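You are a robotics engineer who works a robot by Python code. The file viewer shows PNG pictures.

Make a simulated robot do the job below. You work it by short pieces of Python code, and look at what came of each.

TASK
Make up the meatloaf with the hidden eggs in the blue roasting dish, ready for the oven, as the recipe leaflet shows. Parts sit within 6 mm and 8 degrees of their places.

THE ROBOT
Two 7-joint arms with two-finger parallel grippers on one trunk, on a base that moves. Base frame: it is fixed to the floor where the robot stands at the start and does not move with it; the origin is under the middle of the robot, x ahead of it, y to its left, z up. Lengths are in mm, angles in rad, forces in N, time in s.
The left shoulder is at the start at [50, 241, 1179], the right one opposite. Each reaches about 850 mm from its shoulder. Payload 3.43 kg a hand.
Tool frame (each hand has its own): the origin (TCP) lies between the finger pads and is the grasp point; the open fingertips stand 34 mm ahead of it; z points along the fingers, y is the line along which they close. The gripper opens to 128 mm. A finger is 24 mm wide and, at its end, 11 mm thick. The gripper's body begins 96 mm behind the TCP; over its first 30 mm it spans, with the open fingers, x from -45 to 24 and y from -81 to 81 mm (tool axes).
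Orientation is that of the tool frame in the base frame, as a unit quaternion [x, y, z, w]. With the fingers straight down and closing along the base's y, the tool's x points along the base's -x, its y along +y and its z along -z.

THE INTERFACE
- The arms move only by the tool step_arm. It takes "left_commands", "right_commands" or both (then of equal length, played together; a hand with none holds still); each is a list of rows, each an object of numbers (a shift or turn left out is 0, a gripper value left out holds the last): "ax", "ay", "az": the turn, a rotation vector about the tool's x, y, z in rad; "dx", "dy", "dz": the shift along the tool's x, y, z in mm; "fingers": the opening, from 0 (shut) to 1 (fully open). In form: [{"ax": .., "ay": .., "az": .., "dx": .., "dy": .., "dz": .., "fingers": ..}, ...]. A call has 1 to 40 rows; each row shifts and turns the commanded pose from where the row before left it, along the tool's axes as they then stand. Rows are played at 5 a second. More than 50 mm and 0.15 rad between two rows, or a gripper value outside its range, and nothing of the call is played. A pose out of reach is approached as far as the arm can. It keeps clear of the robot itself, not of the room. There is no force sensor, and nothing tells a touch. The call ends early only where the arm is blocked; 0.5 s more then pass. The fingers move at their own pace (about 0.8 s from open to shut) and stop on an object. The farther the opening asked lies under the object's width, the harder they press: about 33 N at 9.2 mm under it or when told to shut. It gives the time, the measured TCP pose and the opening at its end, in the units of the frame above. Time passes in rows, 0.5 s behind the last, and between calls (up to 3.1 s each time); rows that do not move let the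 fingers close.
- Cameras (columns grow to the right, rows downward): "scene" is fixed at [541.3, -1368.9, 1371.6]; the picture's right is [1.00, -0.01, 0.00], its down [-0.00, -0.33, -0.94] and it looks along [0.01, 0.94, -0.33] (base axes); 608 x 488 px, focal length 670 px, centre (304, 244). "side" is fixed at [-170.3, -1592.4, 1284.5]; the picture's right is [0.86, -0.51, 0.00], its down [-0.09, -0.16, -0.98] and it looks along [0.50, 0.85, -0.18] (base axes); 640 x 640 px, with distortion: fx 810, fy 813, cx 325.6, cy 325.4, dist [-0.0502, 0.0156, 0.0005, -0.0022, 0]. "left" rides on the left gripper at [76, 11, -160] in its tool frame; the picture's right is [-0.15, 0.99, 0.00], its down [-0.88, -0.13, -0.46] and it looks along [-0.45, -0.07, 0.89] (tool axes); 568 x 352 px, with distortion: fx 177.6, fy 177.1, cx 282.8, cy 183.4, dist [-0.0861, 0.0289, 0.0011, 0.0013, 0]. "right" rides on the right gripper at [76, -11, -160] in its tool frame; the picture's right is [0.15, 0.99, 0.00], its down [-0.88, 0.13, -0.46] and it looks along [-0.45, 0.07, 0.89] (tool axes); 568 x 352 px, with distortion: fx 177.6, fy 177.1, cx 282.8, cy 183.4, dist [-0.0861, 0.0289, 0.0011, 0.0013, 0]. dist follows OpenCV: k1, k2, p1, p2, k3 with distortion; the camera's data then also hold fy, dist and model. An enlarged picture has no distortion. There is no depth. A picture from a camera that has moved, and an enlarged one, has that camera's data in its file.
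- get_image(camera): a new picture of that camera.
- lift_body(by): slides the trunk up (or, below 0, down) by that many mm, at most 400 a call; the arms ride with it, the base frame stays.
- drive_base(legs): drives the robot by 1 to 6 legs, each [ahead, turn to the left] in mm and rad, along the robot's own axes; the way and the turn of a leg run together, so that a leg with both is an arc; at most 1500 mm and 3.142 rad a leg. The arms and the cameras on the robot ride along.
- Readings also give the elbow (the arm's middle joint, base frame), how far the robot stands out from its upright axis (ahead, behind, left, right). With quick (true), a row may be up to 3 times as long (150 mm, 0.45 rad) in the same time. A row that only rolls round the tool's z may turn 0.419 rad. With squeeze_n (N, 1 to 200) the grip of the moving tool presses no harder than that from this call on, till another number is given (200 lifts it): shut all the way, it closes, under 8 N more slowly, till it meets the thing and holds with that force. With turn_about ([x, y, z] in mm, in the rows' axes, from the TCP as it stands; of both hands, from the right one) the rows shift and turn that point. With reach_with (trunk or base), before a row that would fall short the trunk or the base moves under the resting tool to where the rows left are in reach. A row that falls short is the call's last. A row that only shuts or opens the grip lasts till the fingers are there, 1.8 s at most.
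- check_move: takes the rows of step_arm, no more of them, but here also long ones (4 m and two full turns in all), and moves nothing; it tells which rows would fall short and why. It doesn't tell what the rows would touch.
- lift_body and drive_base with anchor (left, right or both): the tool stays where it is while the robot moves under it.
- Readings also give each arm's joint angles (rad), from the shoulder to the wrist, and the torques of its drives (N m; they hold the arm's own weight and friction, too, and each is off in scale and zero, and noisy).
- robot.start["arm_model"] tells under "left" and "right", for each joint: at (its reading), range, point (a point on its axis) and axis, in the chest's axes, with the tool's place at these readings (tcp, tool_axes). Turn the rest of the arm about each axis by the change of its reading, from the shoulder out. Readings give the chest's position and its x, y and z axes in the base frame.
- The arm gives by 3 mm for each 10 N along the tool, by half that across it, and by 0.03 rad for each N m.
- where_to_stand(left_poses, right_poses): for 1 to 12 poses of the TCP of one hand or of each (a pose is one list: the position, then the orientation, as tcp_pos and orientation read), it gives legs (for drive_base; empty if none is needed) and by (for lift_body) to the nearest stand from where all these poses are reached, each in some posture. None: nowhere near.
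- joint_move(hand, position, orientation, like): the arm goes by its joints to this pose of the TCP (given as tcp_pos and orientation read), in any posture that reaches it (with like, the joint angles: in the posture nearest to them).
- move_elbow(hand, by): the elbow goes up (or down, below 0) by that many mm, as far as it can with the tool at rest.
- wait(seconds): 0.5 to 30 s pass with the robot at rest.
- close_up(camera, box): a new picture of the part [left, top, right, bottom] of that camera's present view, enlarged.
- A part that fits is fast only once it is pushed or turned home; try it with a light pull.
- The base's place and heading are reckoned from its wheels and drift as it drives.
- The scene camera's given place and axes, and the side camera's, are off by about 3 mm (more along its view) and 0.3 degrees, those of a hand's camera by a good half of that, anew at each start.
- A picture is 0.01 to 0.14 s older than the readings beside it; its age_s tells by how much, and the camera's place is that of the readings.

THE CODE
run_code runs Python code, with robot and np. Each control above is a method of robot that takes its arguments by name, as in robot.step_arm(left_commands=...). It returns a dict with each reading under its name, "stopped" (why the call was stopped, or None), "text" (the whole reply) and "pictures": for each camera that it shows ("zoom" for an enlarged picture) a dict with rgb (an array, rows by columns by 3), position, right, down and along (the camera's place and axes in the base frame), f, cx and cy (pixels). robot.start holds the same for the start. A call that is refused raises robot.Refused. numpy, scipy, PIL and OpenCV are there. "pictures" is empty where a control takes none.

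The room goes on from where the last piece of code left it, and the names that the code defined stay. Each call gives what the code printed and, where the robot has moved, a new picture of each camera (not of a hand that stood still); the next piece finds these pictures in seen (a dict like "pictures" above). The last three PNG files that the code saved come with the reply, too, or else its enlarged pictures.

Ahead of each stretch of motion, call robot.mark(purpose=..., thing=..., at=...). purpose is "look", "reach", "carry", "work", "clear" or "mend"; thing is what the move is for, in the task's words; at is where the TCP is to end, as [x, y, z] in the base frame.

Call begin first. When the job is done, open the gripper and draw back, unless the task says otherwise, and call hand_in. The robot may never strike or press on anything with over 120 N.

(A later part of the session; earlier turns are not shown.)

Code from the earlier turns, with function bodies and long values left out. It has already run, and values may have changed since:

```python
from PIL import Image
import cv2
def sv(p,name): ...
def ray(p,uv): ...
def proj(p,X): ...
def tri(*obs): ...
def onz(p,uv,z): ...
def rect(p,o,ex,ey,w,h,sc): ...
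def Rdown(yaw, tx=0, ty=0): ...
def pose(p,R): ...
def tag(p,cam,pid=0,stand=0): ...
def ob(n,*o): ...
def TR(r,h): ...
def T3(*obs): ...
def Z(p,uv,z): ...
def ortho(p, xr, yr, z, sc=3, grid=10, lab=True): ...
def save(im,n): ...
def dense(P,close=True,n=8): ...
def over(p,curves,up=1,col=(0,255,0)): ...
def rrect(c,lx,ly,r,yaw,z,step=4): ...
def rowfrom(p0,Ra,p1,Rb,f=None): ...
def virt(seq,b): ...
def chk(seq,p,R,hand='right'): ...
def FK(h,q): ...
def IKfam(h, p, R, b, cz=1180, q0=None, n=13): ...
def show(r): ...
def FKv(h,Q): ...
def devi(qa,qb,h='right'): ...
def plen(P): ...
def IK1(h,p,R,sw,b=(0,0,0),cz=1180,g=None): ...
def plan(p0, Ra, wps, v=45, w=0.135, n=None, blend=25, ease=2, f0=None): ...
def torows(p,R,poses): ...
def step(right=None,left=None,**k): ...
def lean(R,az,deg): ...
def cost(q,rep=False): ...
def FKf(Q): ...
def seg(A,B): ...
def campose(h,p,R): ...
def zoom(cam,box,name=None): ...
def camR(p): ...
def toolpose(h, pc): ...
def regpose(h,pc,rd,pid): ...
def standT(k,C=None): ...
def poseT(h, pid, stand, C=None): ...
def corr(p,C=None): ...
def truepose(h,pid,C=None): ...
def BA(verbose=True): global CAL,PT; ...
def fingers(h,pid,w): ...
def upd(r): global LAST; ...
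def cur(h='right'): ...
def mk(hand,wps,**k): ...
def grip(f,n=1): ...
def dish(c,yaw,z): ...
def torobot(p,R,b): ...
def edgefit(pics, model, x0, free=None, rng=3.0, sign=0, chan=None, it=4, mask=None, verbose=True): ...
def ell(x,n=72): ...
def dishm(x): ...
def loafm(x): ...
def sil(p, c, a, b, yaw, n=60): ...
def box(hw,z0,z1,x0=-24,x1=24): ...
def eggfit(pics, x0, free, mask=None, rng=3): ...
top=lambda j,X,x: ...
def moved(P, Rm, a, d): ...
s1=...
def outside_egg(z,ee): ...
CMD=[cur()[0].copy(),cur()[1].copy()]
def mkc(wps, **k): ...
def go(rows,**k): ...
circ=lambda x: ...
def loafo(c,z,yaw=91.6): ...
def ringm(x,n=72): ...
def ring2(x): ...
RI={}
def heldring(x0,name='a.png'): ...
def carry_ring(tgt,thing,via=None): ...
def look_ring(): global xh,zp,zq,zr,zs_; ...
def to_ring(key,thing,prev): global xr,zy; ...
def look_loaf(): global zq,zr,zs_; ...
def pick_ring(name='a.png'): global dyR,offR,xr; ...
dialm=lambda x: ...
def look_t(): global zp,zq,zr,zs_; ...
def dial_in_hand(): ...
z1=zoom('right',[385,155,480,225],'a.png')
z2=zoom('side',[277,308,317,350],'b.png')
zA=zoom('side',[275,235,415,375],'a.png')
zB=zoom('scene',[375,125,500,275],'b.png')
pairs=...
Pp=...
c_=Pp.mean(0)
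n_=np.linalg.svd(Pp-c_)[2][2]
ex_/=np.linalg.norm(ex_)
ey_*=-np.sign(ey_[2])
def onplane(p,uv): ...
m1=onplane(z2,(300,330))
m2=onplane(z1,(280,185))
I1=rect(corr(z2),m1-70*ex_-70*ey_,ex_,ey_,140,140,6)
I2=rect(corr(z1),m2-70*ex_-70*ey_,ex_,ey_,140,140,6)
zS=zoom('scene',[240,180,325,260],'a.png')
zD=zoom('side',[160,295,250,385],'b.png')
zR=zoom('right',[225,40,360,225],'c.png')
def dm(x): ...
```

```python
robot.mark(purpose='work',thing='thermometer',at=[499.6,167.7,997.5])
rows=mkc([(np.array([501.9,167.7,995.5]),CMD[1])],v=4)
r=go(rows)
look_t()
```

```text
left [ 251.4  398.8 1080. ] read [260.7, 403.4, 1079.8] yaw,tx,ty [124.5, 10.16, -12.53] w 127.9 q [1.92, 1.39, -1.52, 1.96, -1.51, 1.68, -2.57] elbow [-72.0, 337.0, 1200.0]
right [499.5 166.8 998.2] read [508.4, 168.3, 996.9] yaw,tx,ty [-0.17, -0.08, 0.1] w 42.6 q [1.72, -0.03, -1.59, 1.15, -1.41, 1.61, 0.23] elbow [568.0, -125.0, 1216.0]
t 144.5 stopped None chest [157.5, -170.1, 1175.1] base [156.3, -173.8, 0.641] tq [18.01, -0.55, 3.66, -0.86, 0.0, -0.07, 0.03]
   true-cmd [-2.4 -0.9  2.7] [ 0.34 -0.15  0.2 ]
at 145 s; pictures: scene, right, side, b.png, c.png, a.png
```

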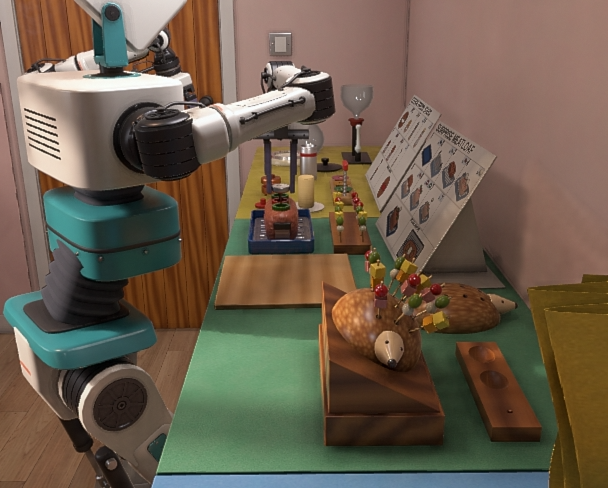

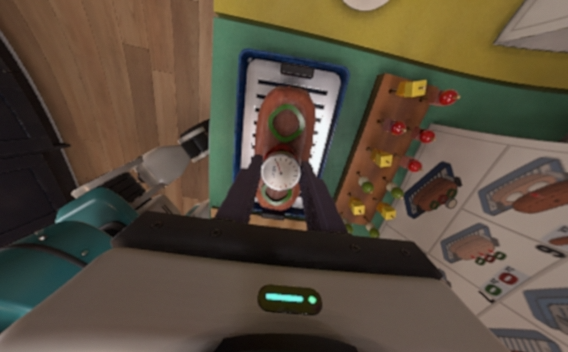

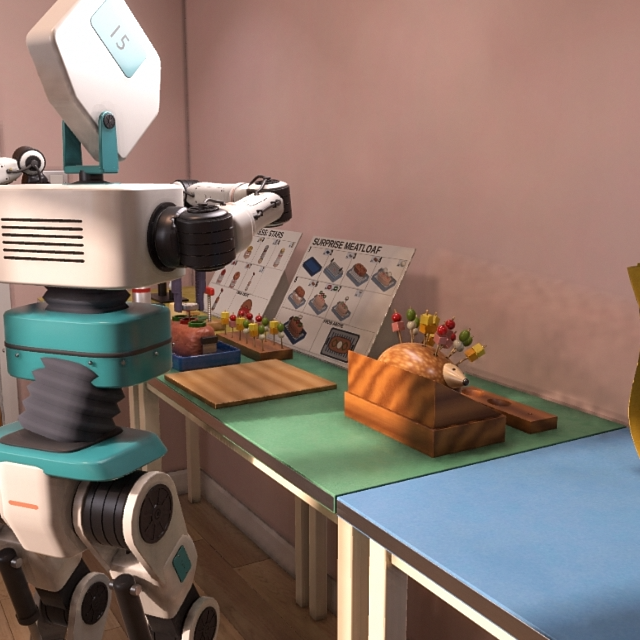

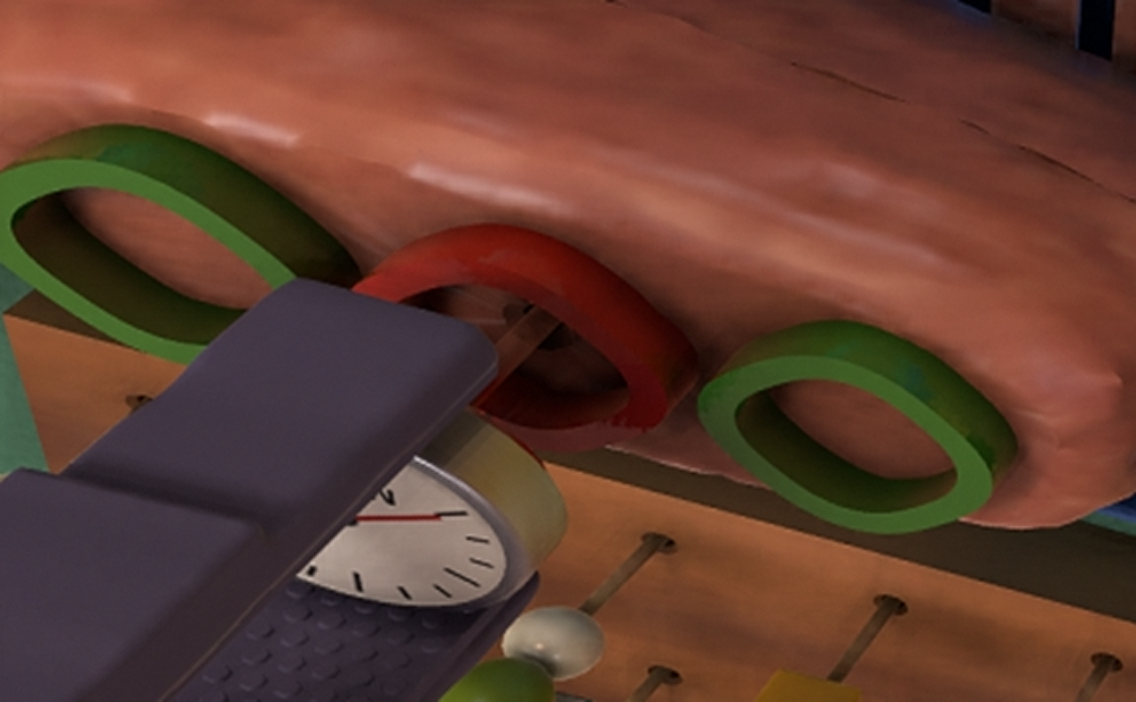

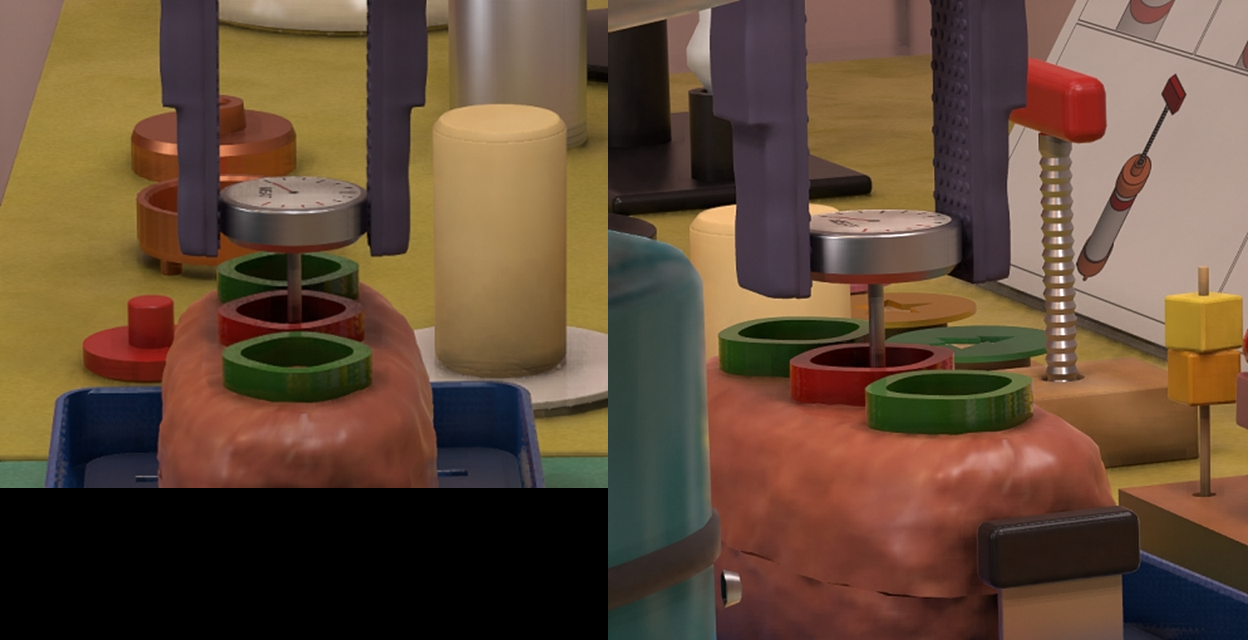

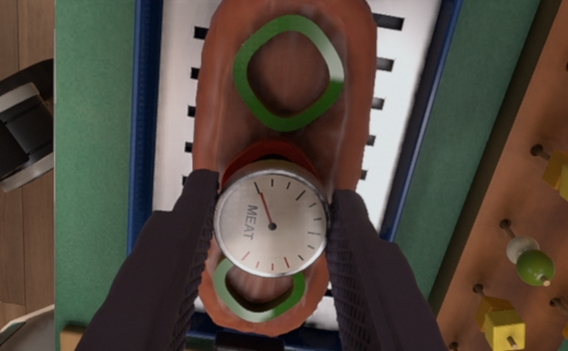

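```python
end=np.array([520,0,1085.])
robot.mark(purpose='clear',thing='thermometer',at=end.tolist())
Re_=Rdown(-12,0,0) if False else CMD[1]
mv=mkc([(CMD[0]+np.array([0,0,62.]),CMD[1],0.8),(end,Re_,1.0)],v=35)
rows=grip(0.55)+mv
print(len(rows));print([ (round(w.get('dx',0),1),round(w.get('dy',0),1),round(w.get('dz',0),1),w.get('fingers')) for w in rows])
c=robot.check_move(right_commands=rows)['text'];print(c)
```

```text
10
[(0, 0, 0, 0.55), (-0.1, -0.2, -11.1, 0.8), (-0.1, -0.4, -22.2, 0.8), (-9.5, 0.3, -25.3, 1.0), (-27.9, 2.1, -9.4, 1.0), (-32.8, 2.5, -5.2, 1.0), (-32.8, 2.5, -5.2, 1.0), (-32.8, 2.5, -5.2, 1.0), (-21.8, 1.7, -3.5, 1.0), (-10.9, 0.8, -1.7, 1.0)]
every row is in reach
at 145 s; pictures: scene, side
```

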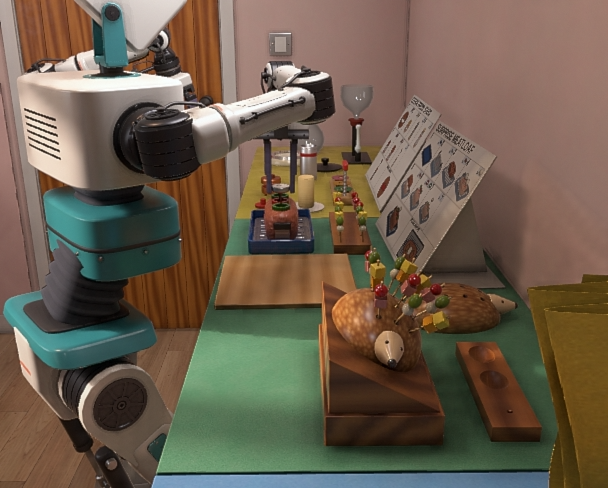

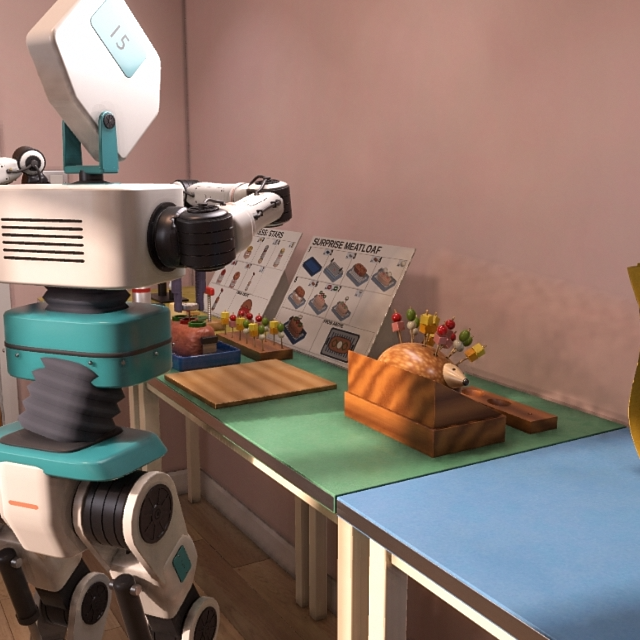

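```python
r=go(rows)
zS=zoom('scene',[240,180,325,260]);zD=zoom('side',[160,295,250,385]);zL=zoom('left',[40,70,240,230])
A=np.zeros((640,1248,3),np.uint8);A[:488,:608]=zS['rgb'];A[:,608:]=zD['rgb'];Image.fromarray(A).save('a.png')
sv(zL,'b.png')
```

```text
left [ 251.6  399.  1079.7] read [260.9, 403.6, 1079.5] yaw,tx,ty [124.51, 10.13, -12.52] w 127.9 q [1.92, 1.39, -1.52, 1.96, -1.51, 1.69, -2.57] elbow [-73.0, 339.0, 1199.0]
right [ 517.6    1.7 1084. ] read [523.2, 0.6, 1082.8] yaw,tx,ty [-0.06, 0.06, 0.2] w 127.7 q [1.89, 0.49, -1.48, 1.8, -1.23, 1.73, 0.41] elbow [633.0, -276.0, 1264.0]
t 147.3 stopped None chest [156.4, -170.4, 1172.6] base [156.3, -173.8, 0.641] tq [18.61, -1.03, 4.8, -2.58, 0.15, 0.2, 0.0]
   true-cmd [-2.4  1.7 -1. ] [ 0.48 -0.05  0.31]
at 147 s; pictures: scene, right, side, a.png, b.png
```

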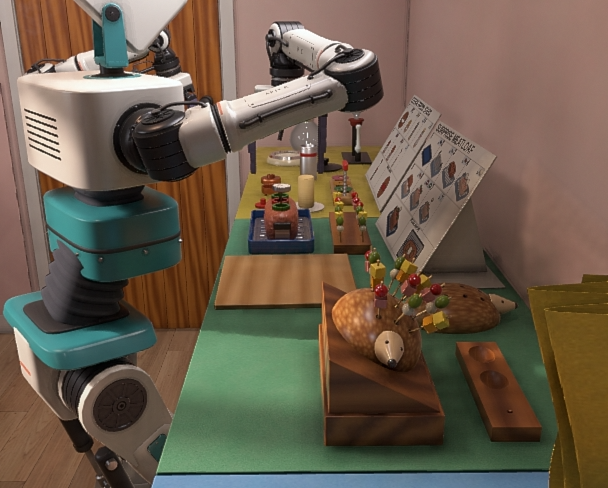

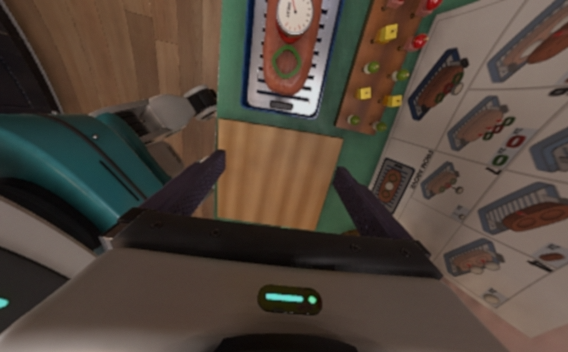

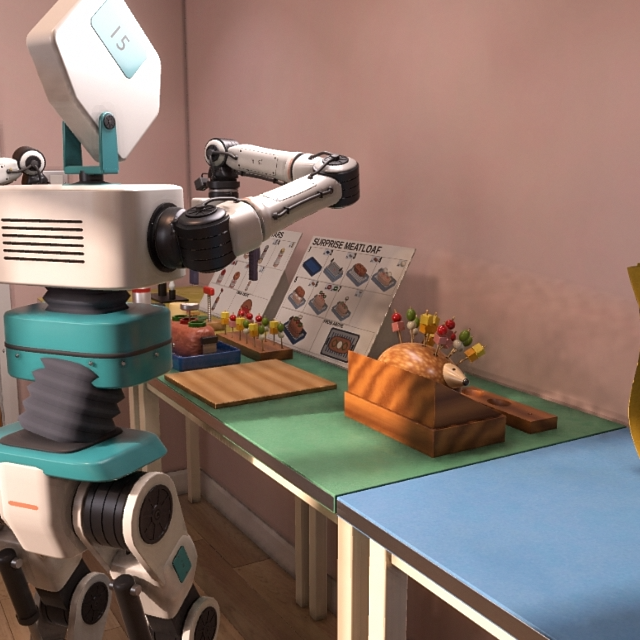

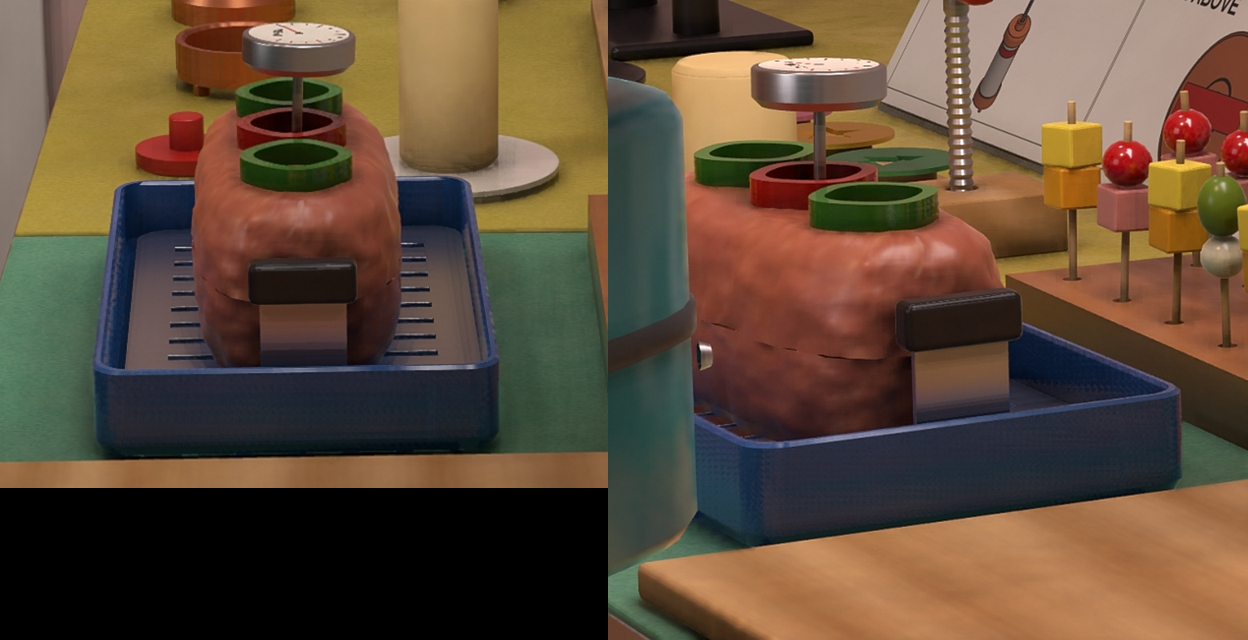

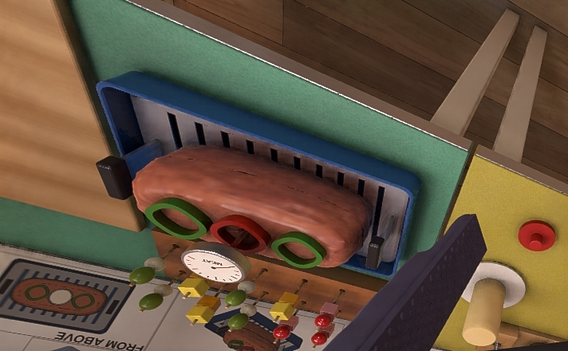

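```python
zr=zoom('scene',[252,168,312,222]);zs_=zoom('side',[165,290,230,345]);zq=zoom('left',[75,140,180,210]);zt=zoom('right',[255,0,335,85])
# dial top rim
x=edgefit([zr,zs_,zq,zt],circ,[501,168,978,21.5],rng=2.5)
print('dial',x)
A=np.zeros((640+352,1248,3),np.uint8);A[:488,:608]=over(zr,[circ(x)]);A[:640,608:]=over(zs_,[circ(x)]);A[640:,:568]=over(zq,[circ(x)]);A[640:,608:608+568]=over(zt,[circ(x)])
Image.fromarray(A).save('a.png')
s0=robot.start['pictures']['scene']['rgb'].astype(np.uint8);s1=robot.get_image(camera='scene')['pictures']['scene']['rgb'].astype(np.uint8)
Image.fromarray(cv2.resize(np.hstack([s0[80:480,190:580],s1[80:480,190:580]]),None,fx=2,fy=2,interpolation=cv2.INTER_CUBIC)).save('b.png')
print(RI if 'RI' in globals() else None)
```

```text
[501.13, 166.6, 978.49, 20.89] med px 0.98 [26, 22, 18, 21]
dial [501.1322849  166.60421525 978.48991111  20.88562789]
Traceback (most recent call last):
  File "code99", line 5, in <module>
    A=np.zeros((640+352,1248,3),np.uint8);A[:488,:608]=over(zr,[circ(x)]);A[:640,608:]=over(zs_,[circ(x)]);A[640:,:568]=over(zq,[circ(x)]);A[640:,608:608+568]=over(zt,[circ(x)])
                                                                                                           ~^^^^^^^^^^^
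ValueError: could not broadcast input array from shape (351,568,3) into shape (352,568,3)
at 147 s; pictures: 483_zoom.png, 484_zoom.png, 485_zoom.png
```

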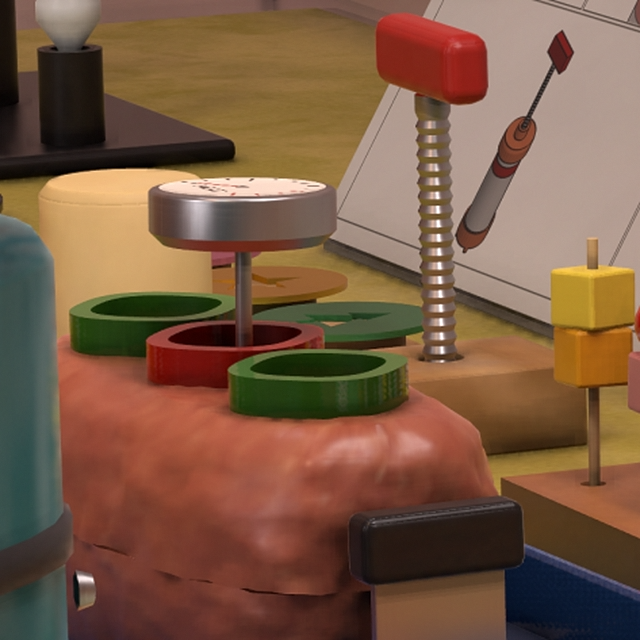

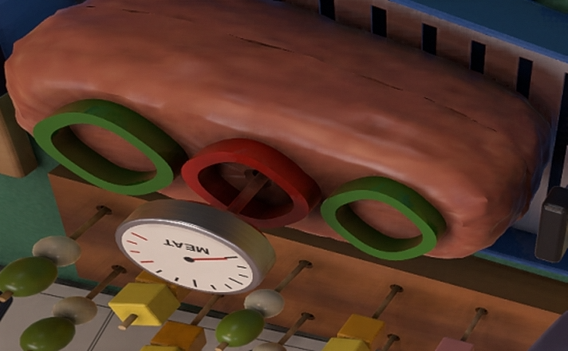

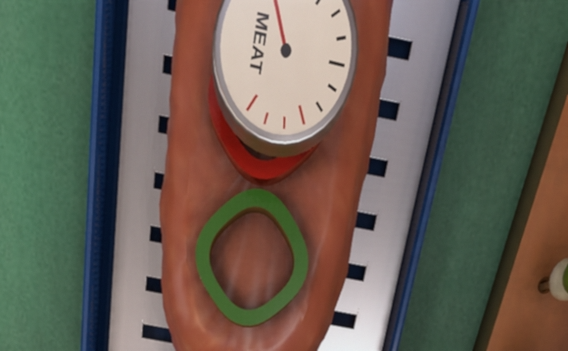

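```python
s0=robot.start['pictures']['scene']['rgb'].astype(np.uint8);s1=robot.get_image(camera='scene')['pictures']['scene']['rgb'].astype(np.uint8)
Image.fromarray(cv2.resize(np.hstack([s0[80:480,190:580],s1[80:480,190:580]]),None,fx=2,fy=2,interpolation=cv2.INTER_CUBIC)).save('b.png')
d0=robot.start['pictures']['side']['rgb'].astype(np.uint8);d1=robot.get_image(camera='side')['pictures']['side']['rgb'].astype(np.uint8)
Image.fromarray(cv2.resize(np.vstack([d0[220:480,120:600],d1[220:480,120:600]]),None,fx=2,fy=2,interpolation=cv2.INTER_CUBIC)).save('c.png')
```

```text
at 147 s; pictures: b.png, c.png
```

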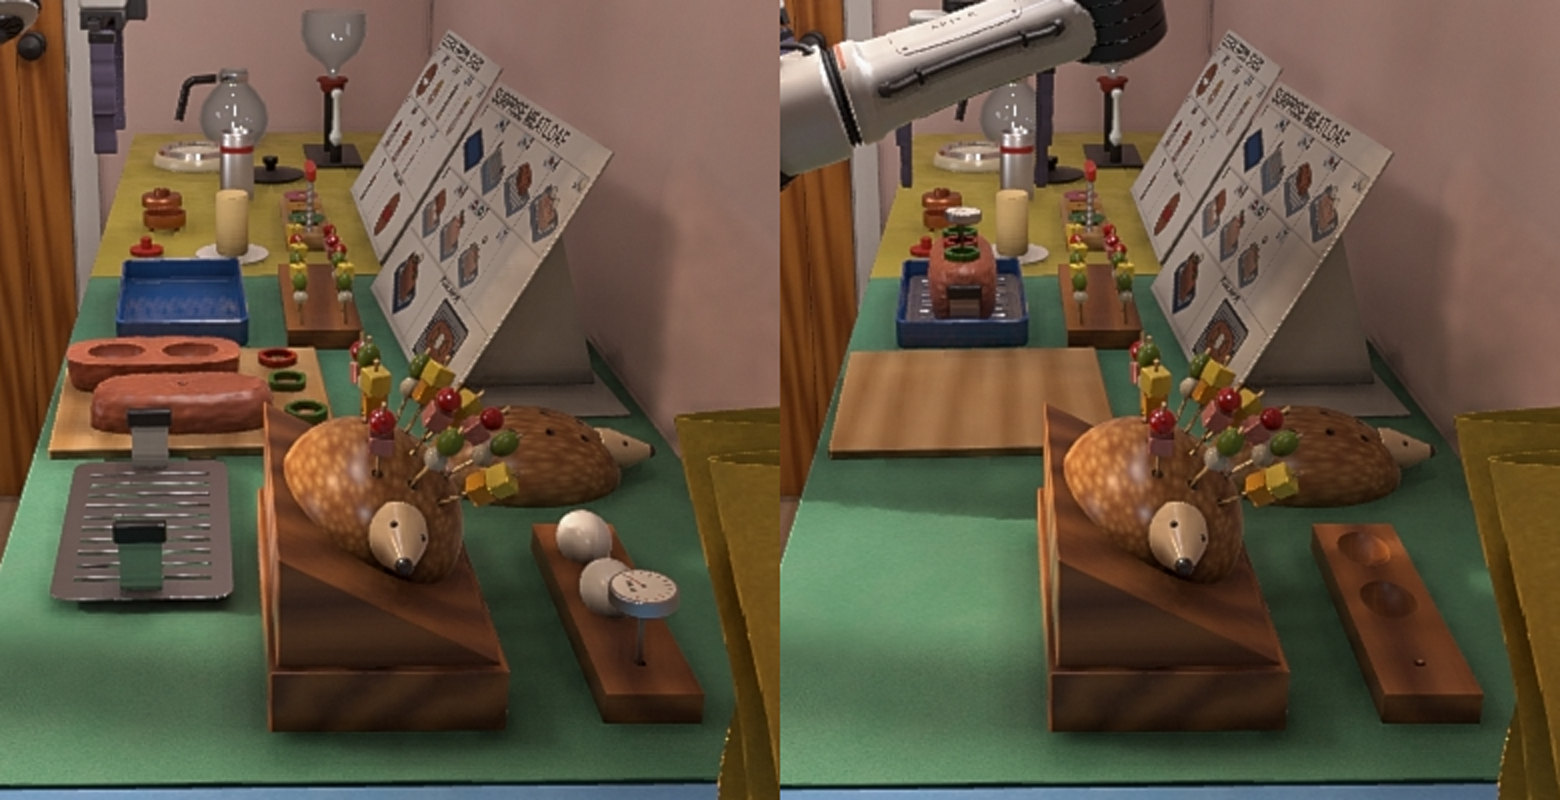

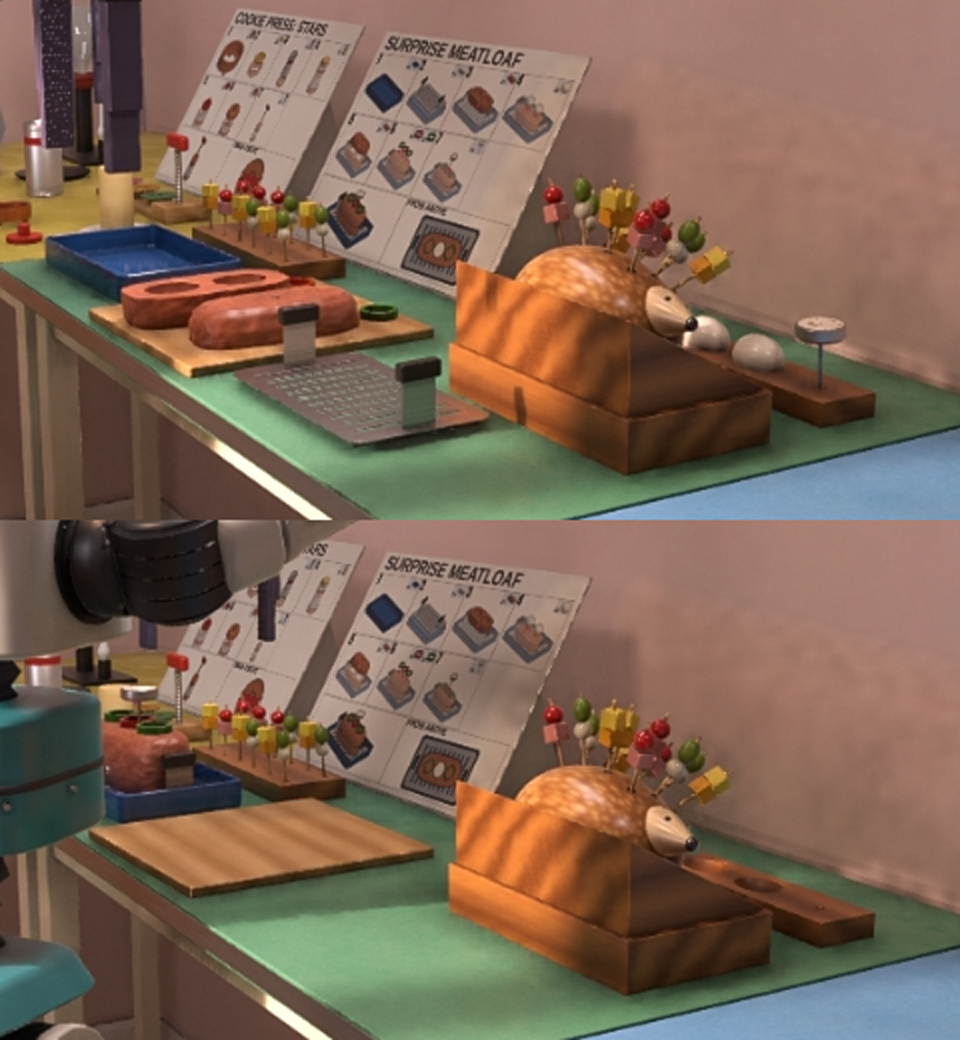

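Request:
hand_in()

```text
Handed in.
```

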